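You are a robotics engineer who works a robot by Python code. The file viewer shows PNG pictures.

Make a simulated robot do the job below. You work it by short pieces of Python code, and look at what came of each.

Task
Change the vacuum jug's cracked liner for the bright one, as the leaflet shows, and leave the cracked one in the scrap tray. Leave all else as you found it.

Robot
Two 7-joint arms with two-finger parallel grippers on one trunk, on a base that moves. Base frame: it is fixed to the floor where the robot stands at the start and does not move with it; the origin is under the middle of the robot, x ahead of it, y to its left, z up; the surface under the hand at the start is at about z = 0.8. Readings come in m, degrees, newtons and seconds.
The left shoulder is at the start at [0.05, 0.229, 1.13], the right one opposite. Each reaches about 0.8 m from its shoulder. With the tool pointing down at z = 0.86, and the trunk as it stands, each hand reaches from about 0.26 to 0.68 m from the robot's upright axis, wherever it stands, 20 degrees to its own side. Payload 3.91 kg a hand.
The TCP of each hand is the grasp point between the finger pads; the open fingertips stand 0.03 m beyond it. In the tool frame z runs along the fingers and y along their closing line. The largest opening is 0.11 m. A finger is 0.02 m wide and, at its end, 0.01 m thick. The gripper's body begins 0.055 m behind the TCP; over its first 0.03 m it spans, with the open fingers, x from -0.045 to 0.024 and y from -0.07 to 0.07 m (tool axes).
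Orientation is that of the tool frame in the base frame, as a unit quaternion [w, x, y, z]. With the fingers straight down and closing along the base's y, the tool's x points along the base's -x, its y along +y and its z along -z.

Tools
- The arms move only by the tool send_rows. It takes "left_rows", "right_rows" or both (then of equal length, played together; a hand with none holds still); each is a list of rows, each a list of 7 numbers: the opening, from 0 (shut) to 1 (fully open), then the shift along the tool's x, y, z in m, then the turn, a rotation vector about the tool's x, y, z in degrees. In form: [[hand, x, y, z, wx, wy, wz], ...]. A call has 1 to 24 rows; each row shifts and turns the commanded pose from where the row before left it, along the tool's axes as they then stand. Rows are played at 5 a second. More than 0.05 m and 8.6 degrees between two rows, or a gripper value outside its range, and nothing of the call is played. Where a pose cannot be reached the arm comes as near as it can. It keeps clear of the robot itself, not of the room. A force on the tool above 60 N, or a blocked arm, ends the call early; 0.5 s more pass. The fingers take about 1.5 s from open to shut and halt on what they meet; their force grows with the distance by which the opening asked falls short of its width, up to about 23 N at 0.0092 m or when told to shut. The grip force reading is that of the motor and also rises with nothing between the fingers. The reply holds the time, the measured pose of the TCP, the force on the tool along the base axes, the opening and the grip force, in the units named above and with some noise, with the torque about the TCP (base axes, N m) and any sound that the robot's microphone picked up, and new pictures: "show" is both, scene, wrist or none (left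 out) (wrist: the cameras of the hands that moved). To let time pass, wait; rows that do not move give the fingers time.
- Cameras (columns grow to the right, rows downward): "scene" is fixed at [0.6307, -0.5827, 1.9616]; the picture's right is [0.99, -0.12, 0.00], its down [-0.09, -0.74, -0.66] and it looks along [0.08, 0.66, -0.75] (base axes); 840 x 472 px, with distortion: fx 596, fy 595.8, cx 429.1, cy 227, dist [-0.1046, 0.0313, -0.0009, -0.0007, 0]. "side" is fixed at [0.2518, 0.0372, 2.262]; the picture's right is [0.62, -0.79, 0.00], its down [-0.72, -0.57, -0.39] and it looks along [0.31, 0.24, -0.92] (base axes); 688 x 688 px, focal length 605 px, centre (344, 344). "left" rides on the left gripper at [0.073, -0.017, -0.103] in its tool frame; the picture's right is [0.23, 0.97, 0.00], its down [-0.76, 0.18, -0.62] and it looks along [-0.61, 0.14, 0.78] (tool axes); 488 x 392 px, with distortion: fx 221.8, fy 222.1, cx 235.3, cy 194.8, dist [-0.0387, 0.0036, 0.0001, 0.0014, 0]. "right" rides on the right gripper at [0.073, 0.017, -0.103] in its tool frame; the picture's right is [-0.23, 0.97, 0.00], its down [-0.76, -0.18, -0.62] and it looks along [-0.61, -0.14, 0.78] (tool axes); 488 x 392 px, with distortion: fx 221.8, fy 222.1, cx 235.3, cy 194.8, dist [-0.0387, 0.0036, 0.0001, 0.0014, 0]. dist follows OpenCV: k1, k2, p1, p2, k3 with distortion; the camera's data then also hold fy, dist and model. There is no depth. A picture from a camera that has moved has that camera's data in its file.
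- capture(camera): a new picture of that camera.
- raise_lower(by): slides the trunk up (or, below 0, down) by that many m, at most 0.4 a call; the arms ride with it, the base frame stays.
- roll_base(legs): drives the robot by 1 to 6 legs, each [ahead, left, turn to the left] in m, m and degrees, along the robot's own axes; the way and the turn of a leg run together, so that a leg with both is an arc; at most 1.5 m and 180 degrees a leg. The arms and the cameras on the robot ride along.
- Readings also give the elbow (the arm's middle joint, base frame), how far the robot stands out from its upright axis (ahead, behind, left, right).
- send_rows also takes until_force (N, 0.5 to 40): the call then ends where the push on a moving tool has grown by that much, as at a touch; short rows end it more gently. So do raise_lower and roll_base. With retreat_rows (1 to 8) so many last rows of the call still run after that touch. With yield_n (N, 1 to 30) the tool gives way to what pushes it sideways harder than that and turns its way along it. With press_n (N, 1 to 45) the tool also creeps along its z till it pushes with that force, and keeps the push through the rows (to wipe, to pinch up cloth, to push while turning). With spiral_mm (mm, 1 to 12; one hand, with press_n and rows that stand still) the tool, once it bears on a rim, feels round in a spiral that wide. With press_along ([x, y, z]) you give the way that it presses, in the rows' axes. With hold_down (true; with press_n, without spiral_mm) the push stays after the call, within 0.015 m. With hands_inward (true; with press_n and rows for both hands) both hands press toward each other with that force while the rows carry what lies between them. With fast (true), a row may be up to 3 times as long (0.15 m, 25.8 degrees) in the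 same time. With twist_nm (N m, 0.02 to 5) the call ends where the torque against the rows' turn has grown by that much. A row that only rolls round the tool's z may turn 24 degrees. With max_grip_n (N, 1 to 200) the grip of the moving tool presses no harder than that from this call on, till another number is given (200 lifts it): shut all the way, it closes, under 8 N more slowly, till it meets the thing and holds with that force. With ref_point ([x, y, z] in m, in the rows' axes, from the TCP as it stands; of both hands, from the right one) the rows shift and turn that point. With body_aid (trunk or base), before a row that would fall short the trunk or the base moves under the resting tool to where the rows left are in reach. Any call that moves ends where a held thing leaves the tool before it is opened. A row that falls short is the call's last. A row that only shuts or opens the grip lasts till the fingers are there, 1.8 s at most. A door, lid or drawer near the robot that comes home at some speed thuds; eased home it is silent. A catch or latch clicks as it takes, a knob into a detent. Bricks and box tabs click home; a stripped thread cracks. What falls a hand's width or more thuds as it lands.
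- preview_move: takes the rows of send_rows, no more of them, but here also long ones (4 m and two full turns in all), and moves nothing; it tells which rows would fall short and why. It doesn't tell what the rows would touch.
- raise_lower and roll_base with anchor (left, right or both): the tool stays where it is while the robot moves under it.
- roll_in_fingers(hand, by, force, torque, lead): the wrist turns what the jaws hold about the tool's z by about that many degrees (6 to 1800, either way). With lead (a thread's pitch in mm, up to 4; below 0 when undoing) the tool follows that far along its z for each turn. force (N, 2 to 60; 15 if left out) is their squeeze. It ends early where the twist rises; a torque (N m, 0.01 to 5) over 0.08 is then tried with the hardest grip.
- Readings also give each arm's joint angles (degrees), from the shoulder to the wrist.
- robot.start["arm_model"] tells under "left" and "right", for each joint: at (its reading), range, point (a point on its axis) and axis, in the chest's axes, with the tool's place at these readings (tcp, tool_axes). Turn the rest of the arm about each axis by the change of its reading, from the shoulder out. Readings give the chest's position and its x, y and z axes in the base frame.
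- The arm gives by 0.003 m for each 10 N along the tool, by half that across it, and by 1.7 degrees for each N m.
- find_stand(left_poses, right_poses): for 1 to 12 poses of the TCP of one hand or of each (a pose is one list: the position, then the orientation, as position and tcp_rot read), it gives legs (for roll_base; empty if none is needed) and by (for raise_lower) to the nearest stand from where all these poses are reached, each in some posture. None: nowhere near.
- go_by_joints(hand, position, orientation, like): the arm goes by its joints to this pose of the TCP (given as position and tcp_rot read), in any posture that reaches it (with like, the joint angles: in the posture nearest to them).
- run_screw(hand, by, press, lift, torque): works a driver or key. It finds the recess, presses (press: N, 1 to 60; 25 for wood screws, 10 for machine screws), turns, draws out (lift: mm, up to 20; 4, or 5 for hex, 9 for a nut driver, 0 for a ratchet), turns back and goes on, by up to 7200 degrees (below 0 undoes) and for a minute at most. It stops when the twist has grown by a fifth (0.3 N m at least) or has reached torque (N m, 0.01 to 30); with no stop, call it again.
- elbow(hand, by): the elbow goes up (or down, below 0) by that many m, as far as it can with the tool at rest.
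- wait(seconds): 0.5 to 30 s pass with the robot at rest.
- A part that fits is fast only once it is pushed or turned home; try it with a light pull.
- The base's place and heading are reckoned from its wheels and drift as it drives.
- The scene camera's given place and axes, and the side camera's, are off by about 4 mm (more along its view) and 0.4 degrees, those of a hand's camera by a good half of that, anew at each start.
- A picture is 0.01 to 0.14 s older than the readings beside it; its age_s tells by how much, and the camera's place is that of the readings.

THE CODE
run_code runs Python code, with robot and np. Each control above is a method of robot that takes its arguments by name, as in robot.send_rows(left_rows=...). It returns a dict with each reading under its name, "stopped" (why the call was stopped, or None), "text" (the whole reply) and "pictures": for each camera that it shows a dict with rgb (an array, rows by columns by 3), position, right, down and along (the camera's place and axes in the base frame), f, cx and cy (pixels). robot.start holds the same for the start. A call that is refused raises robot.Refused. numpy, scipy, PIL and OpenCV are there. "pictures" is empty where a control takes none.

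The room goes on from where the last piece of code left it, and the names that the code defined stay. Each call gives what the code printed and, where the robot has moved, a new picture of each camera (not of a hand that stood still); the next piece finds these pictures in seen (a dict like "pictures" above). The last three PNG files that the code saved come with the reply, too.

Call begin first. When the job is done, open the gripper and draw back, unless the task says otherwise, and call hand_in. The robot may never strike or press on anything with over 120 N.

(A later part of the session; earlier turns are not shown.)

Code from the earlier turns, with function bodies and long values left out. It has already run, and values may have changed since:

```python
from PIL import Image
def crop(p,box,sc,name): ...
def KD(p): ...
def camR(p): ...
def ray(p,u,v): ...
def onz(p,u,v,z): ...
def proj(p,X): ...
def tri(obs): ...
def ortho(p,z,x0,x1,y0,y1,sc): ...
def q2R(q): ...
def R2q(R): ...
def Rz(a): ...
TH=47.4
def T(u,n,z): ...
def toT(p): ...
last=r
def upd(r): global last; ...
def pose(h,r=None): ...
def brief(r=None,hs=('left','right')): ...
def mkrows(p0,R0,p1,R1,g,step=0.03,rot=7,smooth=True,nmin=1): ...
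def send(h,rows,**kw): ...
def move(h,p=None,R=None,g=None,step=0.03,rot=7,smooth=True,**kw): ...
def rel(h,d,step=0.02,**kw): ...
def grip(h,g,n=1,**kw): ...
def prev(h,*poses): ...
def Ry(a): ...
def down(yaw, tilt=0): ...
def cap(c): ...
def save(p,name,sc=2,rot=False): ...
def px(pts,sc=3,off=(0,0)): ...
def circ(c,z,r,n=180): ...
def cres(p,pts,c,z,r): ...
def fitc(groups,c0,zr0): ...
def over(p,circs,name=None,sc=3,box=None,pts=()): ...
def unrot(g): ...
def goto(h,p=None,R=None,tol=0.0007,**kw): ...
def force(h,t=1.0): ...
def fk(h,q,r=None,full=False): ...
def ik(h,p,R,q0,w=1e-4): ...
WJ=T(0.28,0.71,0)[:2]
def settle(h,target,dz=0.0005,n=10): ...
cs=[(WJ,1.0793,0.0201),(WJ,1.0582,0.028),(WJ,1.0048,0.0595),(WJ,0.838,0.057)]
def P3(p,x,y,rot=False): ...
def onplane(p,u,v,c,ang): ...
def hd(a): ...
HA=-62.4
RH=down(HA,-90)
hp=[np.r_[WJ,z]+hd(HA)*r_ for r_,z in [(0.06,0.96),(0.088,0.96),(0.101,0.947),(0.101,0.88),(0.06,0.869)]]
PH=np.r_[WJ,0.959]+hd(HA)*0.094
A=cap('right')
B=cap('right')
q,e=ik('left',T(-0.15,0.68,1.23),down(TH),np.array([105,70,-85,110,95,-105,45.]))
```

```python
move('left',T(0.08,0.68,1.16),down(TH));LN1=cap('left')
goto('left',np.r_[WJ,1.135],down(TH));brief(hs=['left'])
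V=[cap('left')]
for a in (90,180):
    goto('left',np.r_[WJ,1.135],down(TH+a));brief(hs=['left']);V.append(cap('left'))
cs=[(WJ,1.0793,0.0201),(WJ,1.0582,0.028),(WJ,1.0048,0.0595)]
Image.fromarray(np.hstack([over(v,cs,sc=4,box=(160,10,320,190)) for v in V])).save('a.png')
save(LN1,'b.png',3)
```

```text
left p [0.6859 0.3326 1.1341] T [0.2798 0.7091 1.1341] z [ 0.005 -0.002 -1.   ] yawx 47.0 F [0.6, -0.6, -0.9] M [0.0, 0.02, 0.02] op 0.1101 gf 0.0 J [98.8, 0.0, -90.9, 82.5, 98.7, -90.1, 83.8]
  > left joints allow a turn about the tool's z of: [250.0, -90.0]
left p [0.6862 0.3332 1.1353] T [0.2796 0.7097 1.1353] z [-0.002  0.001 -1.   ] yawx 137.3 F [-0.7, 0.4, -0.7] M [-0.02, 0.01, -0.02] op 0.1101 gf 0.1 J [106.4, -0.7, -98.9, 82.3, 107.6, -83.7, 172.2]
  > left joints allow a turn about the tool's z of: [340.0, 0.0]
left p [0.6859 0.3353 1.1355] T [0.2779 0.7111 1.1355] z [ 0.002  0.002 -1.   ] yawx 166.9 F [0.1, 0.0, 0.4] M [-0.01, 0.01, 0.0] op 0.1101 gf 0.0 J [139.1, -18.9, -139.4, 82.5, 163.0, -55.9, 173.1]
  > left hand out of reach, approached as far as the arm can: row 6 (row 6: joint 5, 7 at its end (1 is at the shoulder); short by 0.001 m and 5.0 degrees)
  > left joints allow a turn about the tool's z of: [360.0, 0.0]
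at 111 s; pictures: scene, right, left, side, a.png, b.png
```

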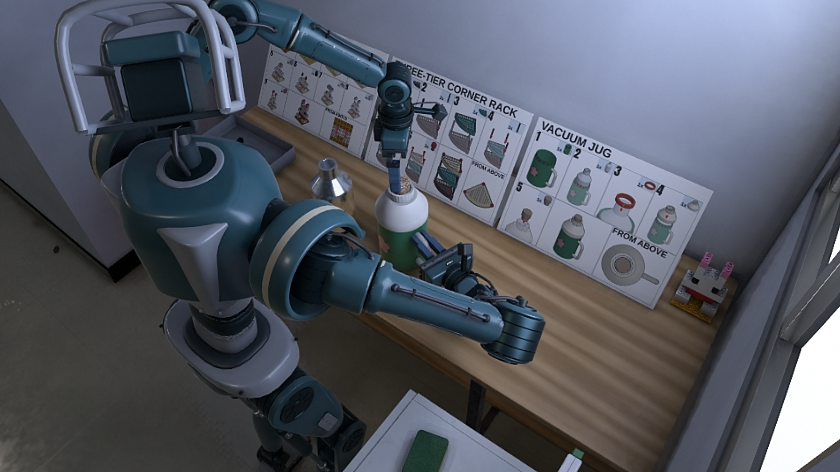

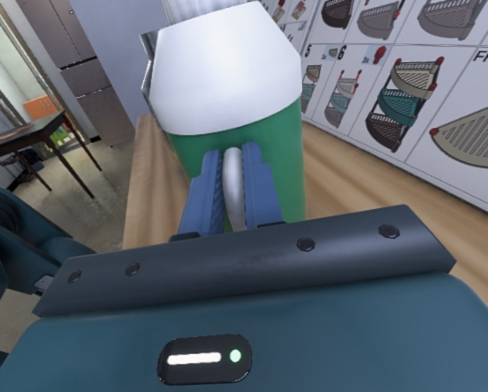

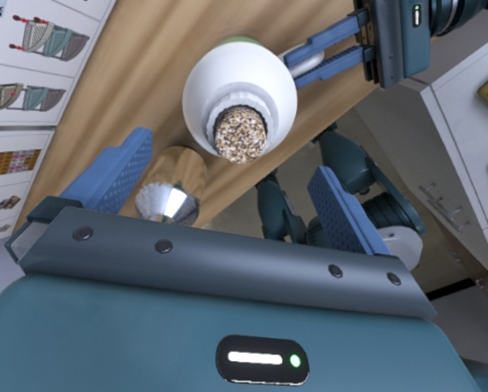

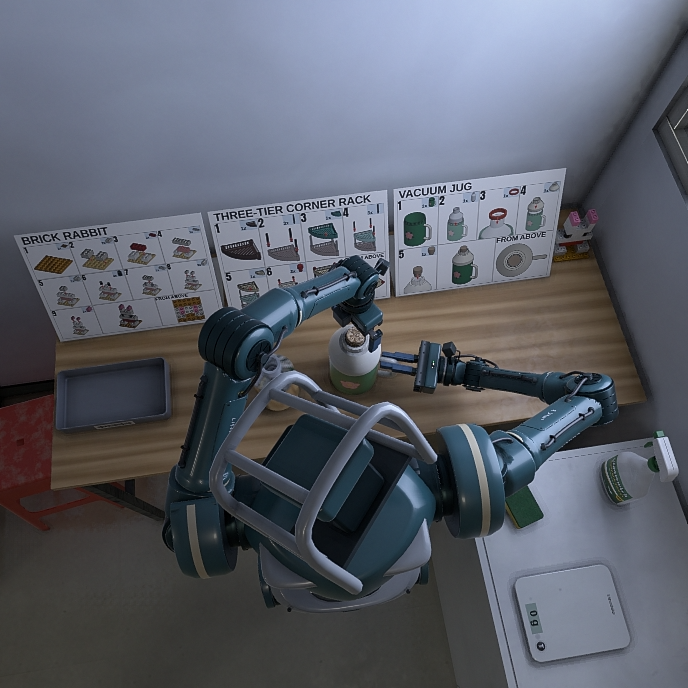

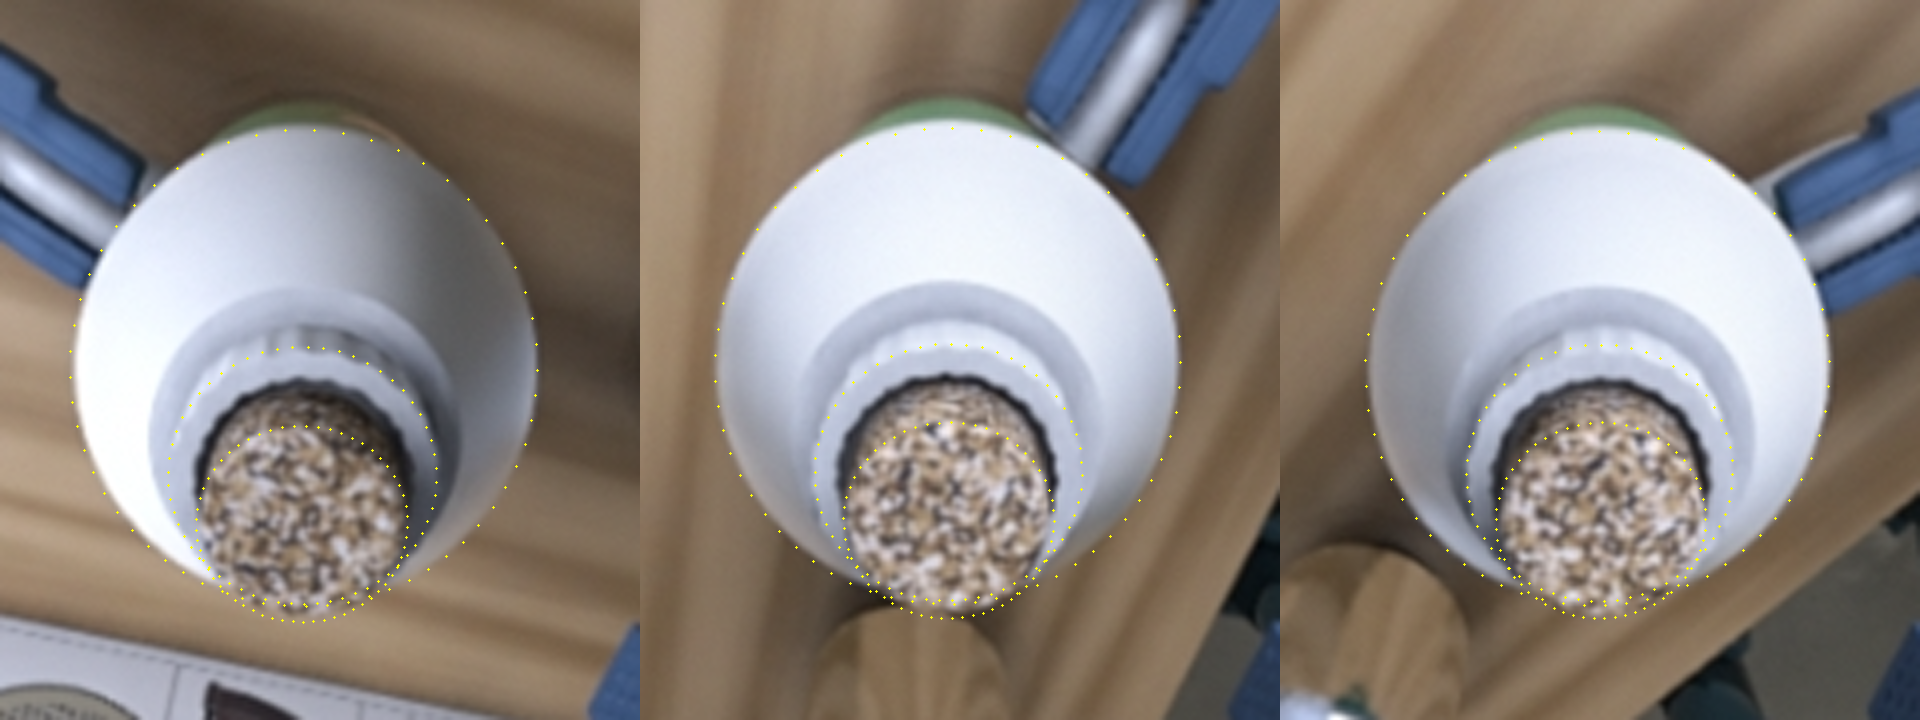

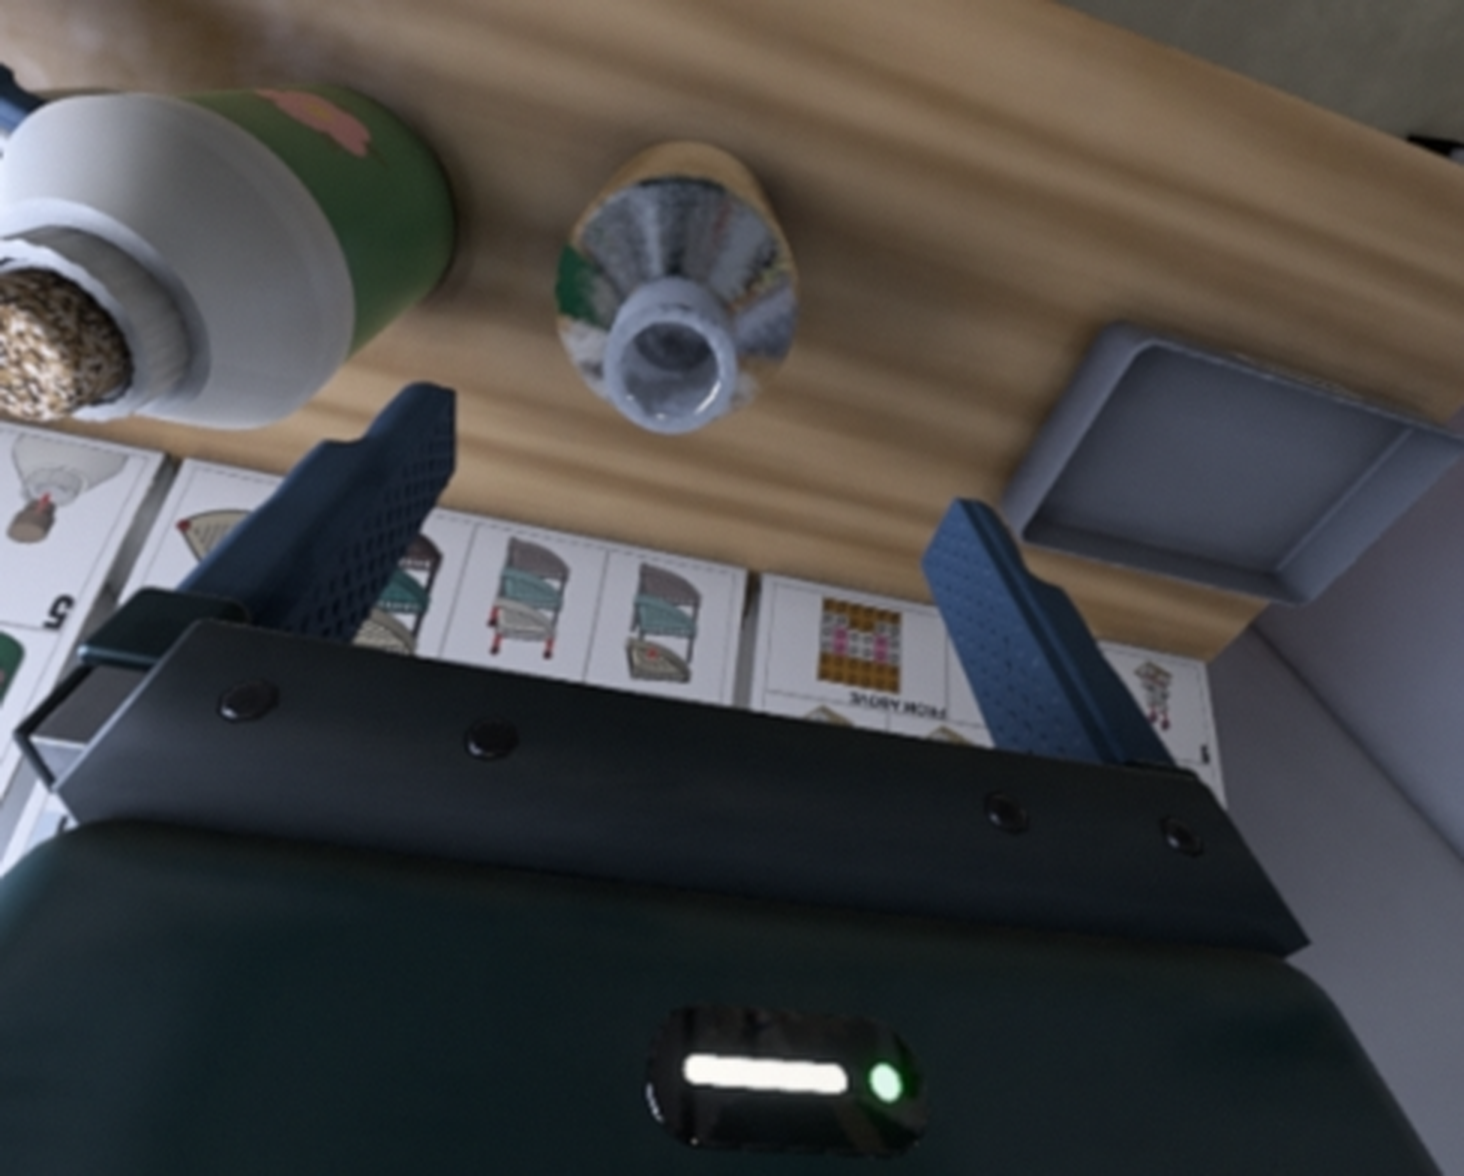

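```python
move('left',np.r_[WJ,1.135],down(TH),g=0.62);brief(hs=['left']);print(last['left_elbow'])
if last['left_elbow'][2]>1.34:
    upd(robot.elbow(hand='left',by=1.31-last['left_elbow'][2]));brief(hs=['left']);print(last['left_elbow'])
goto('left',np.r_[WJ,1.0915],down(TH),step=0.01);brief(hs=['left']);print(force('left'))
A=cap('left')
grip('left',0.42);grip('left',0,2);brief();print(force('left'))
B=cap('left')
Image.fromarray(np.hstack([over(A,cs,sc=3,box=(100,20,380,260)),over(B,cs,sc=3,box=(100,20,380,260))])).save('a.png')
```

```text
left p [0.6868 0.3332 1.1352] T [0.28   0.7101 1.1352] z [ 0.002  0.001 -1.   ] yawx 47.5 F [0.2, 0.7, -0.7] M [-0.03, -0.06, -0.02] op 0.0679 gf 0.0 J [116.3, -3.4, -110.7, 82.1, 120.3, -73.7, 78.1]
  > left joints allow a turn about the tool's z of: [250.0, -110.0]
[0.4278, 0.4656, 1.3977]
left p [0.6869 0.3334 1.1353] T [0.28   0.7104 1.1353] z [ 0.003 -0.001 -1.   ] yawx 47.6 F [-0.2, 0.4, -0.3] M [0.02, 0.0, 0.0] op 0.0679 gf 0.1 J [98.9, -0.2, -89.9, 82.0, 98.7, -91.2, 84.3]
[0.4368, 0.4973, 1.3167]
left p [0.6869 0.3345 1.0921] T [0.2792 0.7112 1.0921] z [ 0.004 -0.    -1.   ] yawx 47.6 F [-0.4, 0.8, 0.8] M [-0.01, 0.0, -0.01] op 0.0679 gf 0.1 J [94.8, 0.0, -92.8, 83.2, 94.9, -87.6, 84.7]
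  > left joints allow a turn about the tool's z of: [250.0, -90.0]
(array([0.9, 0.7, 0.8]), array([ 0.01,  0.02, -0.01]))
left p [0.6869 0.3345 1.092 ] T [0.2792 0.7112 1.092 ] z [ 0.004  0.002 -1.   ] yawx 47.5 F [0.2, -0.8, 0.7] M [0.0, 0.01, 0.0] op 0.0384 gf 23.0 J [94.7, 0.0, -92.8, 83.2, 94.9, -87.6, 84.7]
right p [0.7287 0.2514 0.9592] T [0.3662 0.6783 0.9592] z [-0.458  0.889 -0.001] yawx -31.4 F [0.7, 0.7, 0.5] M [0.06, 0.03, 0.03] op 0.0135 gf 23.1 J [57.7, 63.5, -110.5, 97.6, 30.9, 49.2, -158.7]
  > left joints allow a turn about the tool's z of: [250.0, -90.0]
(array([ 0.1, -0.2, -0.3]), array([0.02, 0.  , 0.  ]))
at 124 s; pictures: scene, right, left, side, a.png
```

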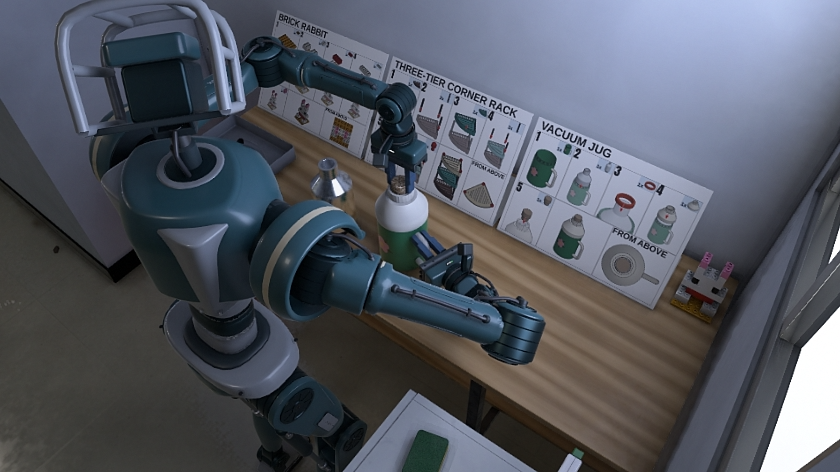

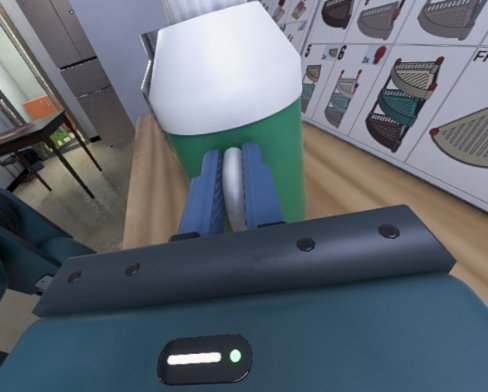

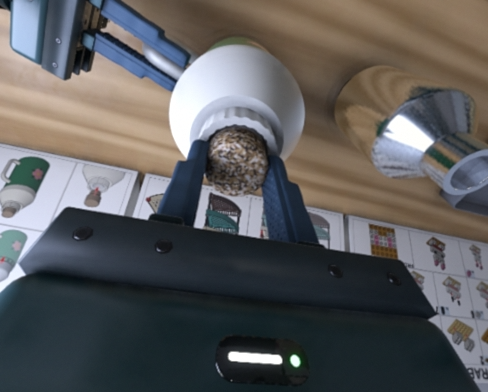

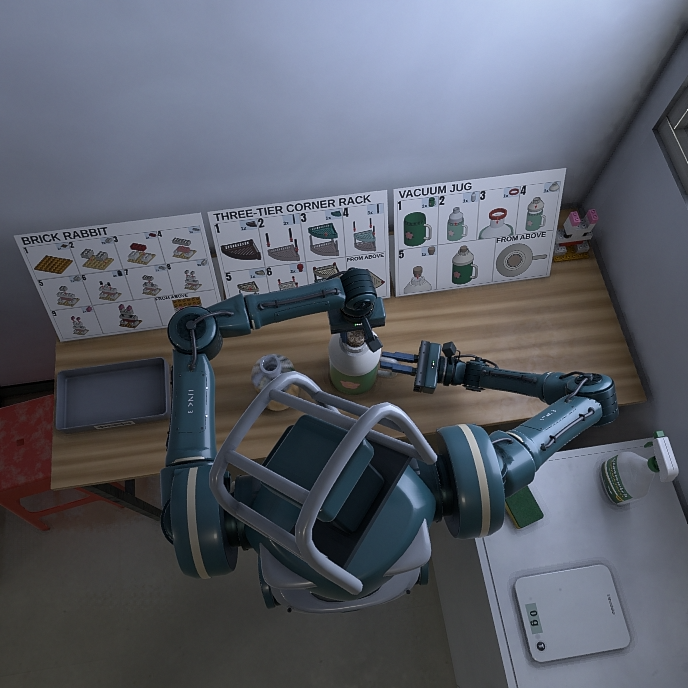

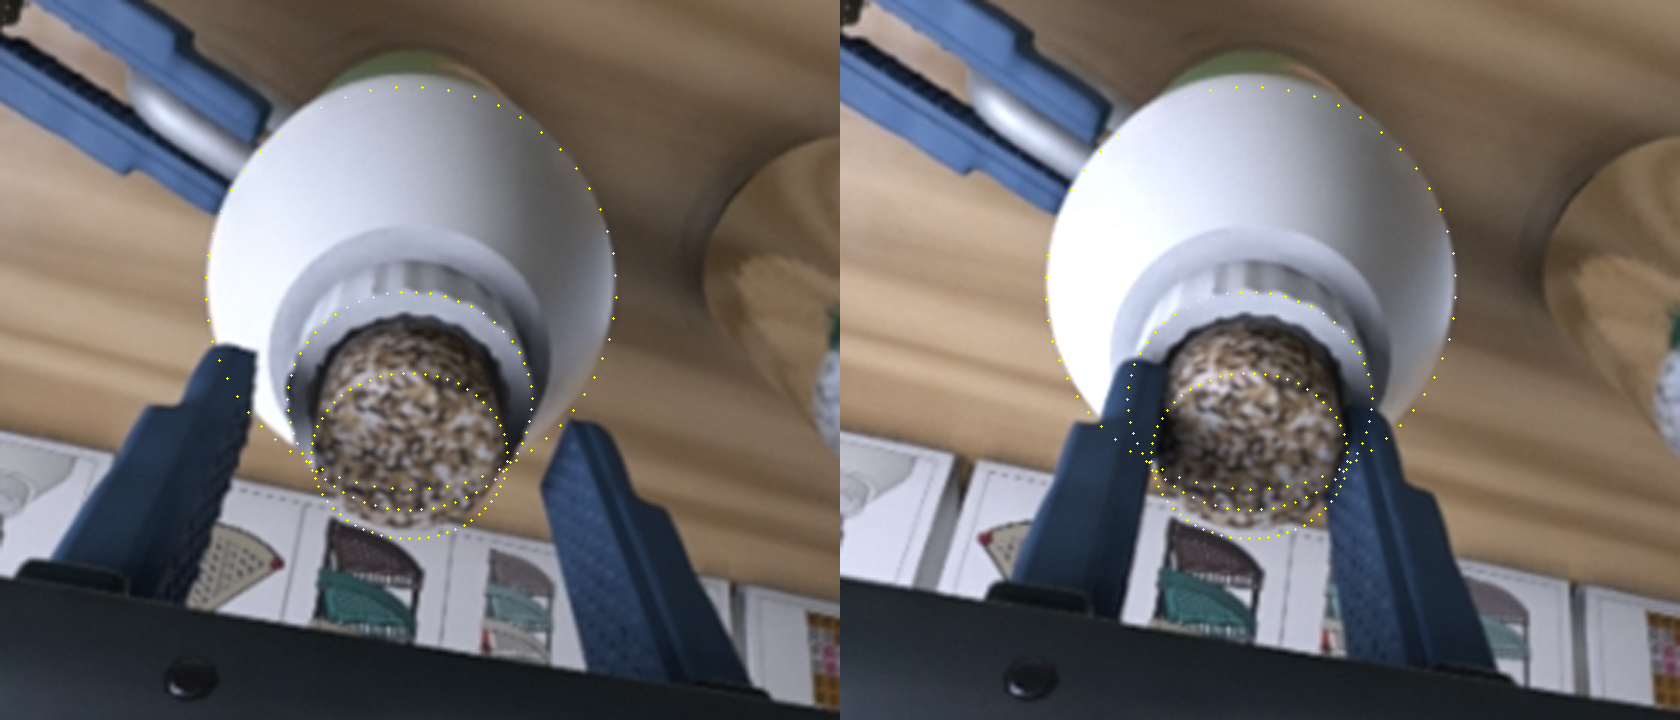

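```python
REF_CORK_L=A;REF_R=cap('right');CORKP=pose('left')
for i in range(8):
    r=send('left',[[0,0,0,-0.0015,0,0,0]]+[[0,0,0,0,0,0,0]]*2)
    print(r['left_position'],r['left_ft_force'],r['right_ft_force'],r['left_opening'],[l for l in r['text'].split('\n') if 'sound' in l or 'heard' in l])
    if r['stopped'] or r['left_ft_force'][2]<-18: break
```

```text
[0.6879, 0.3347, 1.0925] [-0.1, -1.3, 0.5] [0.6, -0.9, 0.1] 0.0384 []
[0.6878, 0.3338, 1.0944] [-0.1, -0.3, -1.1] [0.0, 0.6, 0.2] 0.0384 []
[0.6878, 0.3346, 1.0951] [0.3, -0.2, 0.0] [0.4, 0.9, 0.5] 0.0384 []
[0.6876, 0.3338, 1.0978] [-0.7, -0.5, 0.3] [0.1, 0.1, 0.6] 0.0384 []
[0.6884, 0.3331, 1.0992] [0.3, -0.4, 0.5] [0.1, 0.5, 1.2] 0.0384 []
[0.6879, 0.3344, 1.1004] [-1.0, 0.1, -1.2] [0.8, 0.7, 0.0] 0.0384 []
[0.6871, 0.3344, 1.1026] [-0.3, -0.1, -0.7] [0.4, -0.2, -0.2] 0.0384 []
[0.688, 0.3337, 1.1038] [-1.3, -0.7, -0.5] [1.1, -1.0, 0.2] 0.0384 []
at 130 s; pictures: scene, left, side
```

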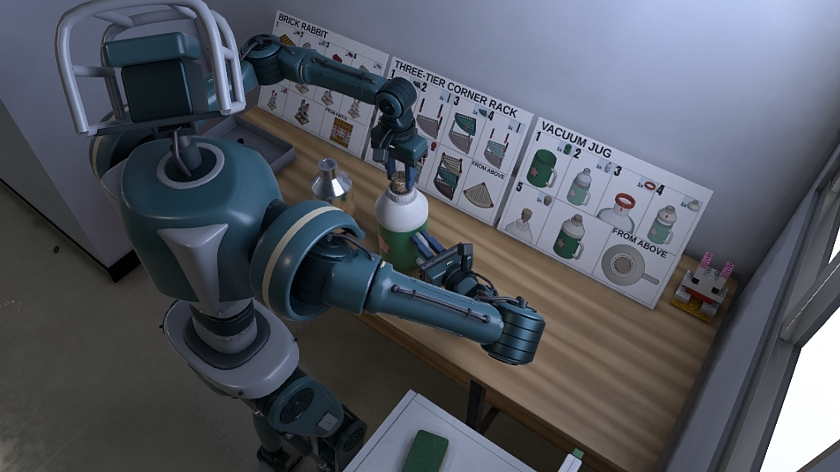

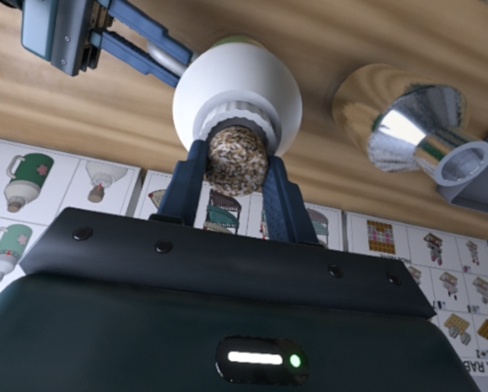

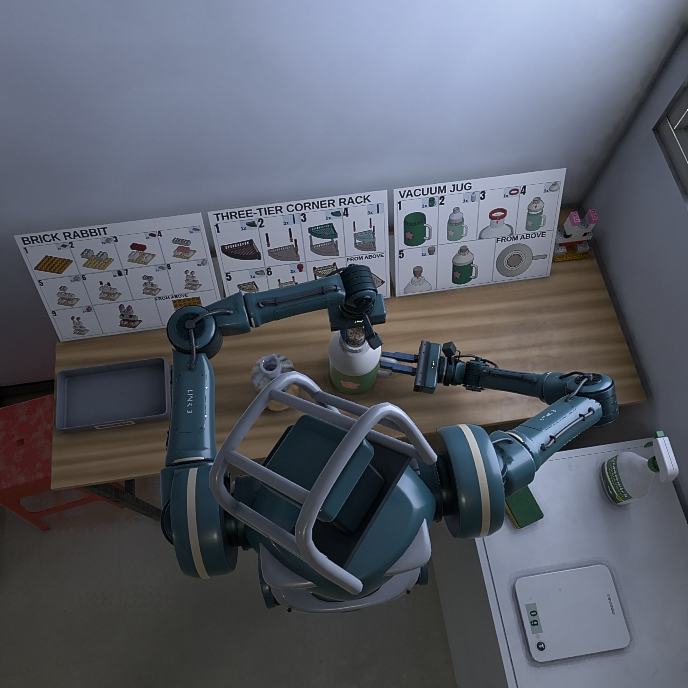

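```python
move('left',np.r_[WJ,1.17],step=0.01)
S1=cap('scene');crop(S1,(350,130,470,250),7,'a.png');print(force('left'))
CK=T(-0.14,0.60,0)[:2]
move('left',T(-0.05,0.66,1.17),down(TH));
move('left',np.r_[CK,1.10],down(TH));
goto('left',np.r_[CK,0.93],down(TH),step=0.02);brief(hs=['left'])
save(cap('left'),'b.png',2)
```

```text
(array([ 0.2, -0.4, -0.2]), array([ 0.  , -0.01, -0.03]))
left p [0.3031 0.5367 0.9294] T [-0.1402  0.6002  0.9294] z [ 0.  0. -1.] yawx 47.4 F [0.1, -0.1, -0.5] M [-0.01, -0.01, -0.03] op 0.0384 gf 23.1 J [67.6, 81.7, -100.0, 127.9, 66.3, -67.2, 53.0]
  > left joints allow a turn about the tool's z of: [220.0, -120.0]
at 142 s; pictures: scene, right, left, side, a.png, b.png
```

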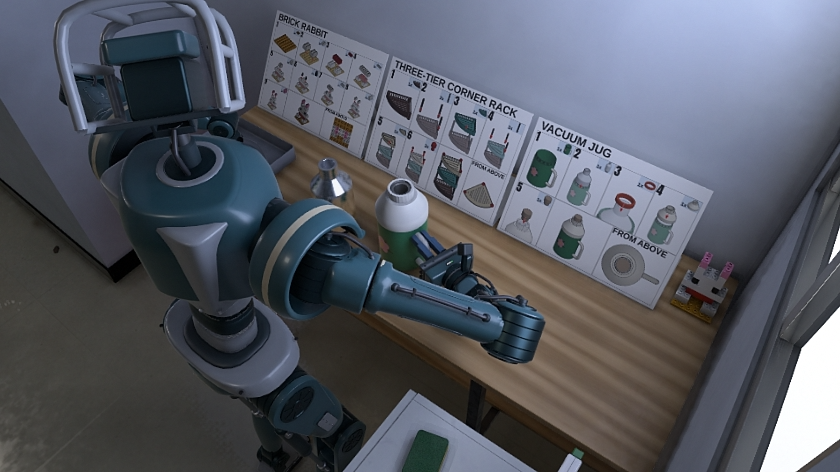

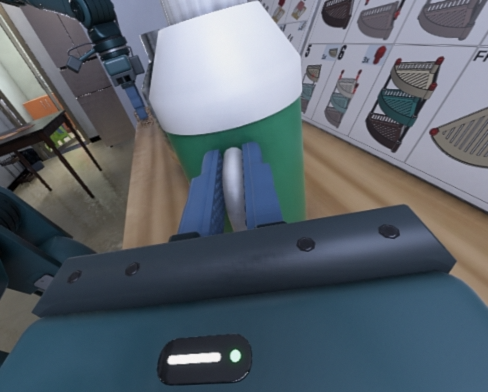

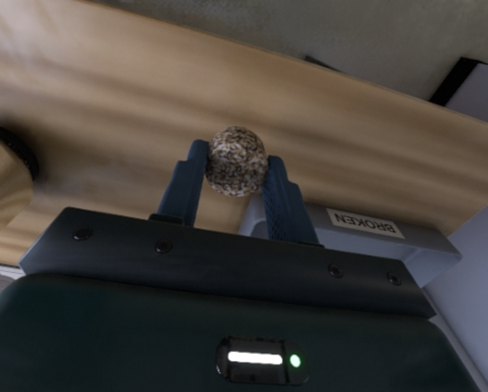

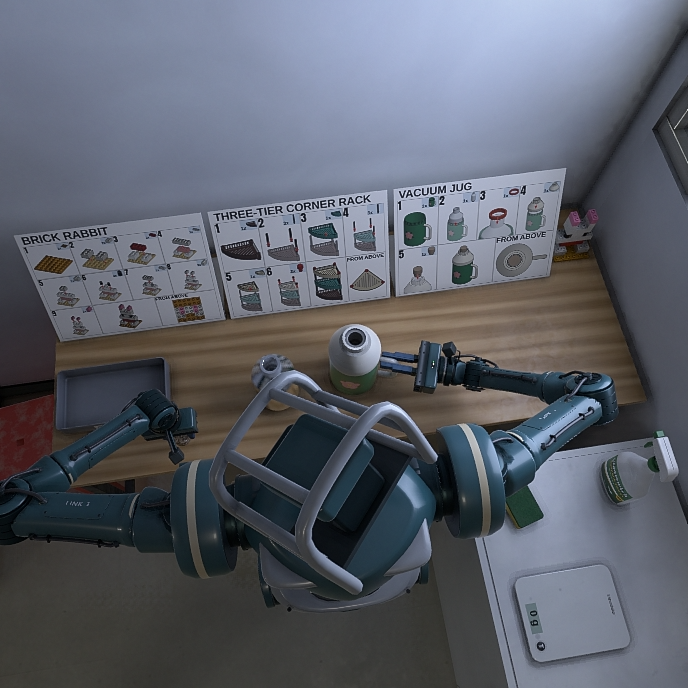

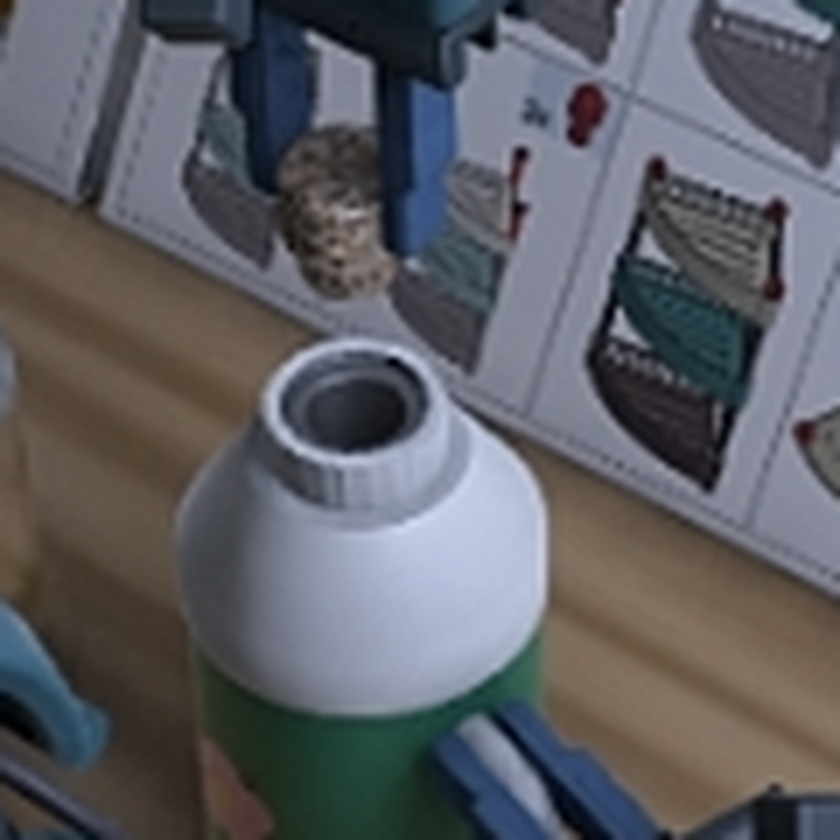

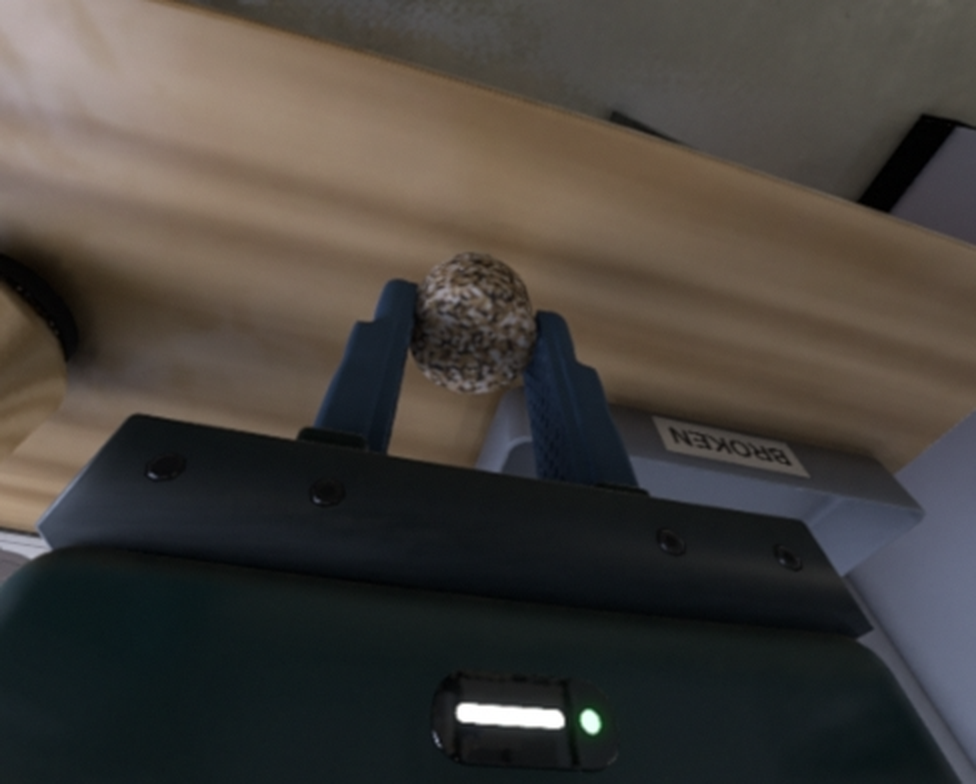

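```python
rel('left',[0,0,-0.024],step=0.003,smooth=False,until_force=3.5);brief(hs=['left'])
if not last['stopped']:
    rel('left',[0,0,-0.024],step=0.001,smooth=False,until_force=3.5);brief(hs=['left'])
print(force('left'))
```

```text
left p [0.3034 0.5372 0.9047] T [-0.1403  0.6008  0.9047] z [ 0.  0. -1.] yawx 47.4 F [0.2, 0.1, 0.4] M [-0.03, 0.02, -0.01] op 0.0384 gf 22.8 J [65.7, 79.1, -103.0, 124.6, 63.1, -63.2, 54.1]
  > left joints allow a turn about the tool's z of: [230.0, -120.0]
STOP stopped in row 19 (left hand): the force on the tool changed by as much as was asked; the commanded pose now lies on the row's line, as far along as the tool got
left p [0.3021 0.5378 0.89  ] T [-0.1416  0.6004  0.89  ] z [ 0.  0. -1.] yawx 47.4 F [0.2, 0.1, 0.7] M [0.0, -0.01, -0.01] op 0.0384 gf 22.6 J [63.8, 77.7, -103.6, 122.8, 61.3, -61.2, 55.0]
STOPPED stopped in row 19 (left hand): the force on the tool changed by as much as was asked; the commanded pose now lies on the row's line, as far along as the tool got
  > left joints allow a turn about the tool's z of: [230.0, -120.0]
  > stopped in row 19 (left hand): the force on the tool changed by as much as was asked; the commanded pose now lies on the row's line, as far along as the tool got
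(array([ 0.3, -0.8,  0.5]), array([ 0.01, -0.02,  0.  ]))
at 149 s; pictures: scene, left, side
```

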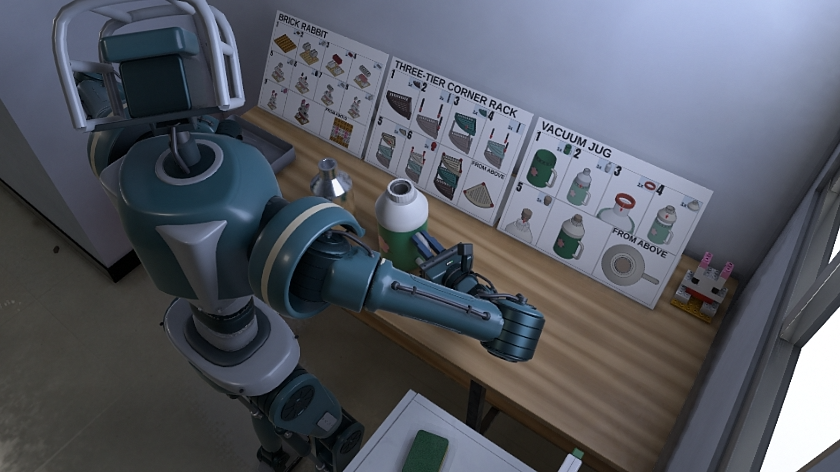

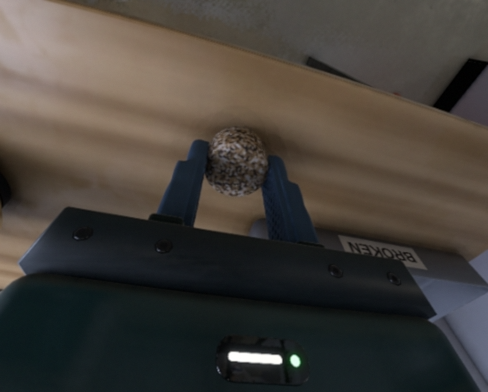

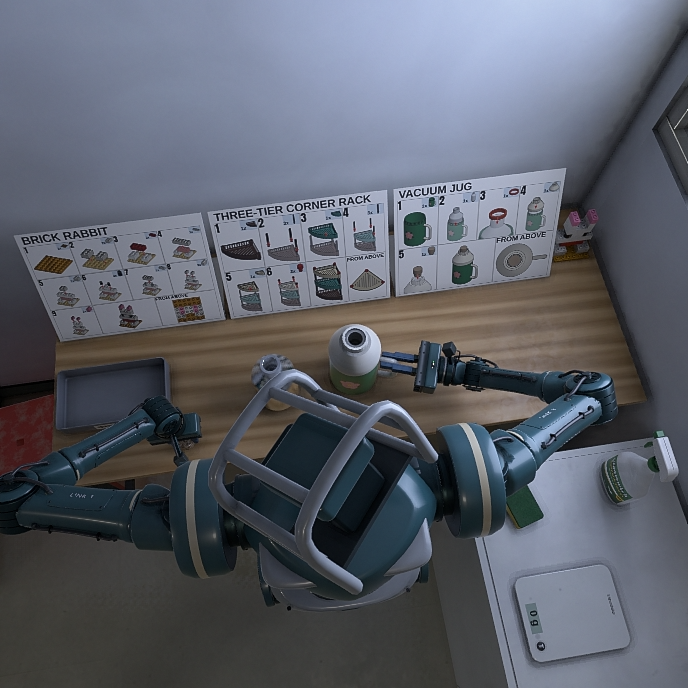

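```python
CORKT=pose('left')
grip('left',0.40);grip('left',0.6)
rel('left',[0,0,0.06],step=0.015);CKIMG=cap('left')
move('left',T(-0.10,0.66,1.15),down(TH),g=0.75)
move('left',T(0.05,0.70,1.15),down(TH))
goto('left',np.r_[WJ,1.12],down(TH));brief();REF_MOUTH=cap('left')
goto('left',np.r_[WJ,1.12],down(TH-100),rot=8)
goto('left',np.r_[WJ,1.12],down(TH-190),rot=8);brief();M2=cap('left')
cs=[(WJ,1.0582,0.028),(WJ,1.0048,0.0595)]
Image.fromarray(np.hstack([over(v,cs,sc=5,box=(160,10,320,190)) for v in (REF_MOUTH,M2)])).save('a.png');save(CKIMG,'b.png')
```

```text
left p [0.6877 0.3347 1.1198] T [0.2797 0.7119 1.1198] z [-0.006  0.004 -1.   ] yawx 47.4 F [-0.6, -0.4, 0.9] M [-0.02, -0.01, 0.02] op 0.082 gf 0.0 J [91.4, -0.5, -84.6, 82.2, 90.8, -95.8, 84.5]
right p [0.7286 0.2516 0.9592] T [0.366  0.6784 0.9592] z [-0.461  0.887 -0.001] yawx -31.3 F [-0.5, -0.3, 0.9] M [0.05, 0.01, -0.05] op 0.0135 gf 22.6 J [57.5, 63.0, -110.8, 97.0, 31.2, 49.6, -159.1]
  > left joints allow a turn about the tool's z of: [250.0, -90.0]
left p [0.6872 0.3311 1.121 ] T [0.2817 0.7089 1.121 ] z [-0.002 -0.001 -1.   ] yawx -142.9 F [0.8, 0.6, -0.8] M [0.02, 0.01, -0.01] op 0.082 gf 0.2 J [91.2, -0.4, -84.2, 82.6, 90.4, -95.8, -105.5]
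right p [0.7288 0.2513 0.9592] T [0.3664 0.6783 0.9592] z [-0.461  0.887 -0.001] yawx -31.3 F [1.4, -0.4, -0.1] M [0.07, 0.02, -0.02] op 0.0135 gf 22.7 J [57.1, 63.0, -110.4, 96.8, 31.0, 49.6, -159.0]
  > left joints allow a turn about the tool's z of: [60.0, -280.0]
at 170 s; pictures: scene, right, left, side, a.png, b.png
```

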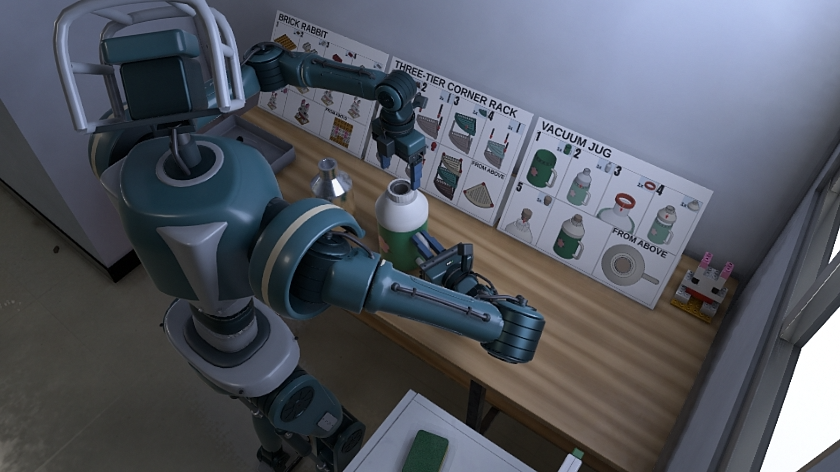

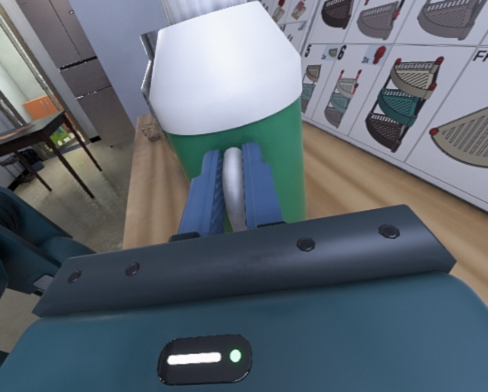

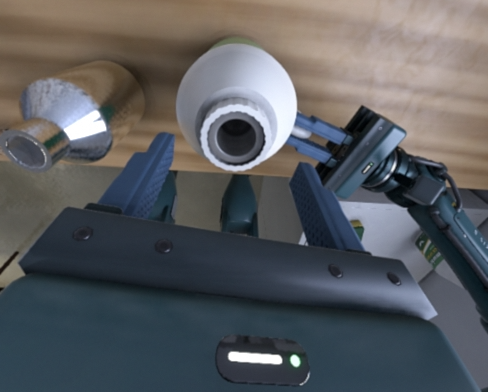

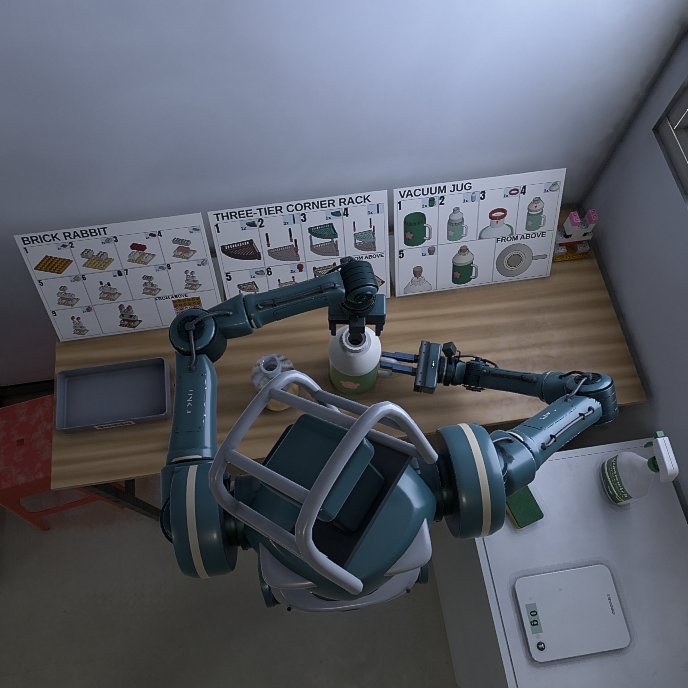

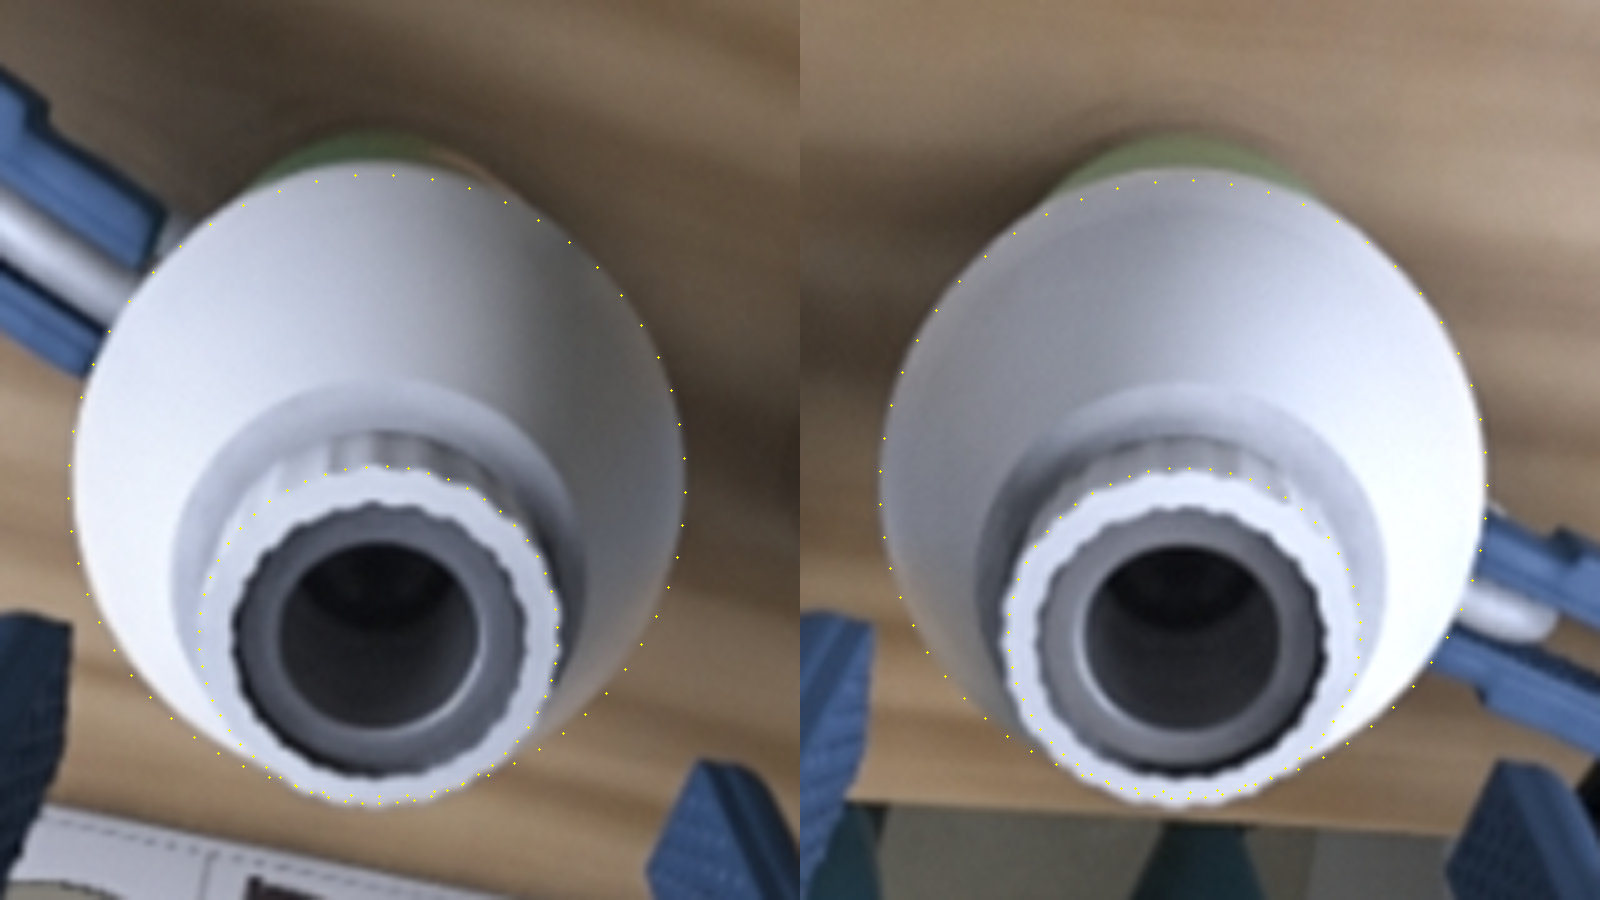

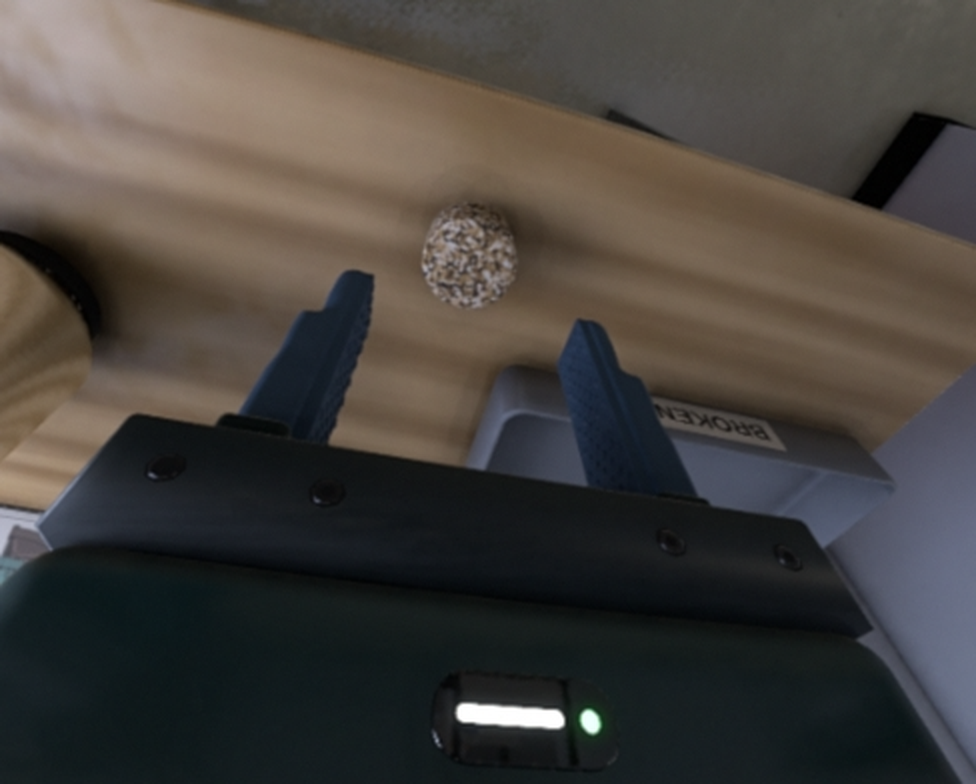

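```python
def yaw(h='left',r=None):
    R=pose(h,r)[1];return np.degrees(np.arctan2(-R[1,0],-R[0,0]))
def extra(r):
    std=('time','left_','right_','trunk travel','robot x','stands out','chest ','left joints allow','right joints allow')
    return [l for l in r['text'].split('\n') if not l.startswith(std)]
def log(r=None):
    r=r or last
    print('yaw %.1f j7 %.0f'%(yaw('left',r),r['left_joint angles'][6]),r['left_position'],'F',r['left_ft_force'],'M',r['left_wrist_torque'],'op',r['left_opening'],'| RF',r['right_ft_force'],r['right_wrist_torque'],r['right_opening'],extra(r))
goto('left',np.r_[WJ,1.074],down(TH-190),step=0.01);log()
grip('left',0.56);grip('left',0,3);log()
SHP=pose('left');U0=cap('left')
for i in range(8):
    r=send('left',[[0,0,0,0,0,0,-1.5]]*2+[[0]*7]*2);log()
    if r['stopped'] or abs(r['left_wrist_torque'][2])>1.2: break
U1=cap('left');UR=cap('right')
Image.fromarray(np.vstack([np.hstack([U0['rgb'],U1['rgb']]),np.hstack([REF_R['rgb'],UR['rgb']])])).resize((1464,1176),Image.LANCZOS).save('a.png')
```

```text
yaw -142.8 j7 -106 [0.6872, 0.3329, 1.0747] F [-0.5, 0.2, -0.1] M [-0.03, 0.04, 0.01] op 0.082 | RF [0.7, -0.5, 0.1] [0.0, 0.01, -0.01] 0.0135 []
yaw -142.8 j7 -106 [0.6874, 0.3327, 1.0748] F [-0.6, 0.4, -0.2] M [-0.13, -0.06, -0.06] op 0.0564 | RF [0.2, -1.2, 0.2] [0.25, 0.1, -0.01] 0.0135 []
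yaw -140.6 j7 -103 [0.6867, 0.3328, 1.0748] F [0.1, -0.1, 0.2] M [0.0, 0.02, -0.29] op 0.0564 | RF [1.4, 0.9, -0.2] [-0.01, -0.01, 0.17] 0.0135 []
yaw -137.4 j7 -100 [0.6867, 0.333, 1.0748] F [0.2, -2.1, -0.4] M [-0.02, 0.02, -0.26] op 0.0564 | RF [1.0, 1.2, 0.5] [-0.02, 0.02, 0.18] 0.0135 []
yaw -134.5 j7 -97 [0.6876, 0.3338, 1.0738] F [0.1, -1.5, 0.9] M [0.01, 0.02, -0.24] op 0.0564 | RF [1.0, -0.2, 0.8] [0.07, 0.0, 0.14] 0.0135 []
yaw -131.5 j7 -94 [0.6876, 0.3343, 1.074] F [-0.1, -1.4, -0.6] M [-0.05, -0.01, -0.22] op 0.0564 | RF [1.5, 2.0, 0.4] [-0.01, 0.04, 0.15] 0.0135 []
yaw -128.3 j7 -91 [0.6868, 0.335, 1.0749] F [-1.1, -2.4, -0.2] M [0.04, 0.02, -0.21] op 0.0564 | RF [-0.1, 1.5, 1.2] [-0.03, 0.02, 0.08] 0.0135 []
yaw -125.1 j7 -88 [0.6866, 0.3345, 1.0748] F [-0.2, -1.7, 0.7] M [0.08, 0.04, -0.15] op 0.0564 | RF [-0.2, 1.2, 0.1] [-0.09, -0.03, 0.13] 0.0135 []
yaw -122.3 j7 -85 [0.6867, 0.3345, 1.0748] F [0.0, -0.6, 0.2] M [-0.01, 0.02, -0.12] op 0.0564 | RF [-0.5, 0.8, -0.9] [0.04, 0.01, 0.11] 0.0135 []
yaw -119.1 j7 -82 [0.6864, 0.3324, 1.0749] F [-2.0, -0.1, 0.2] M [0.05, 0.08, -0.06] op 0.0564 | RF [0.9, 0.4, 0.1] [0.04, 0.06, 0.05] 0.0135 []
at 183 s; pictures: scene, right, left, side, a.png
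```

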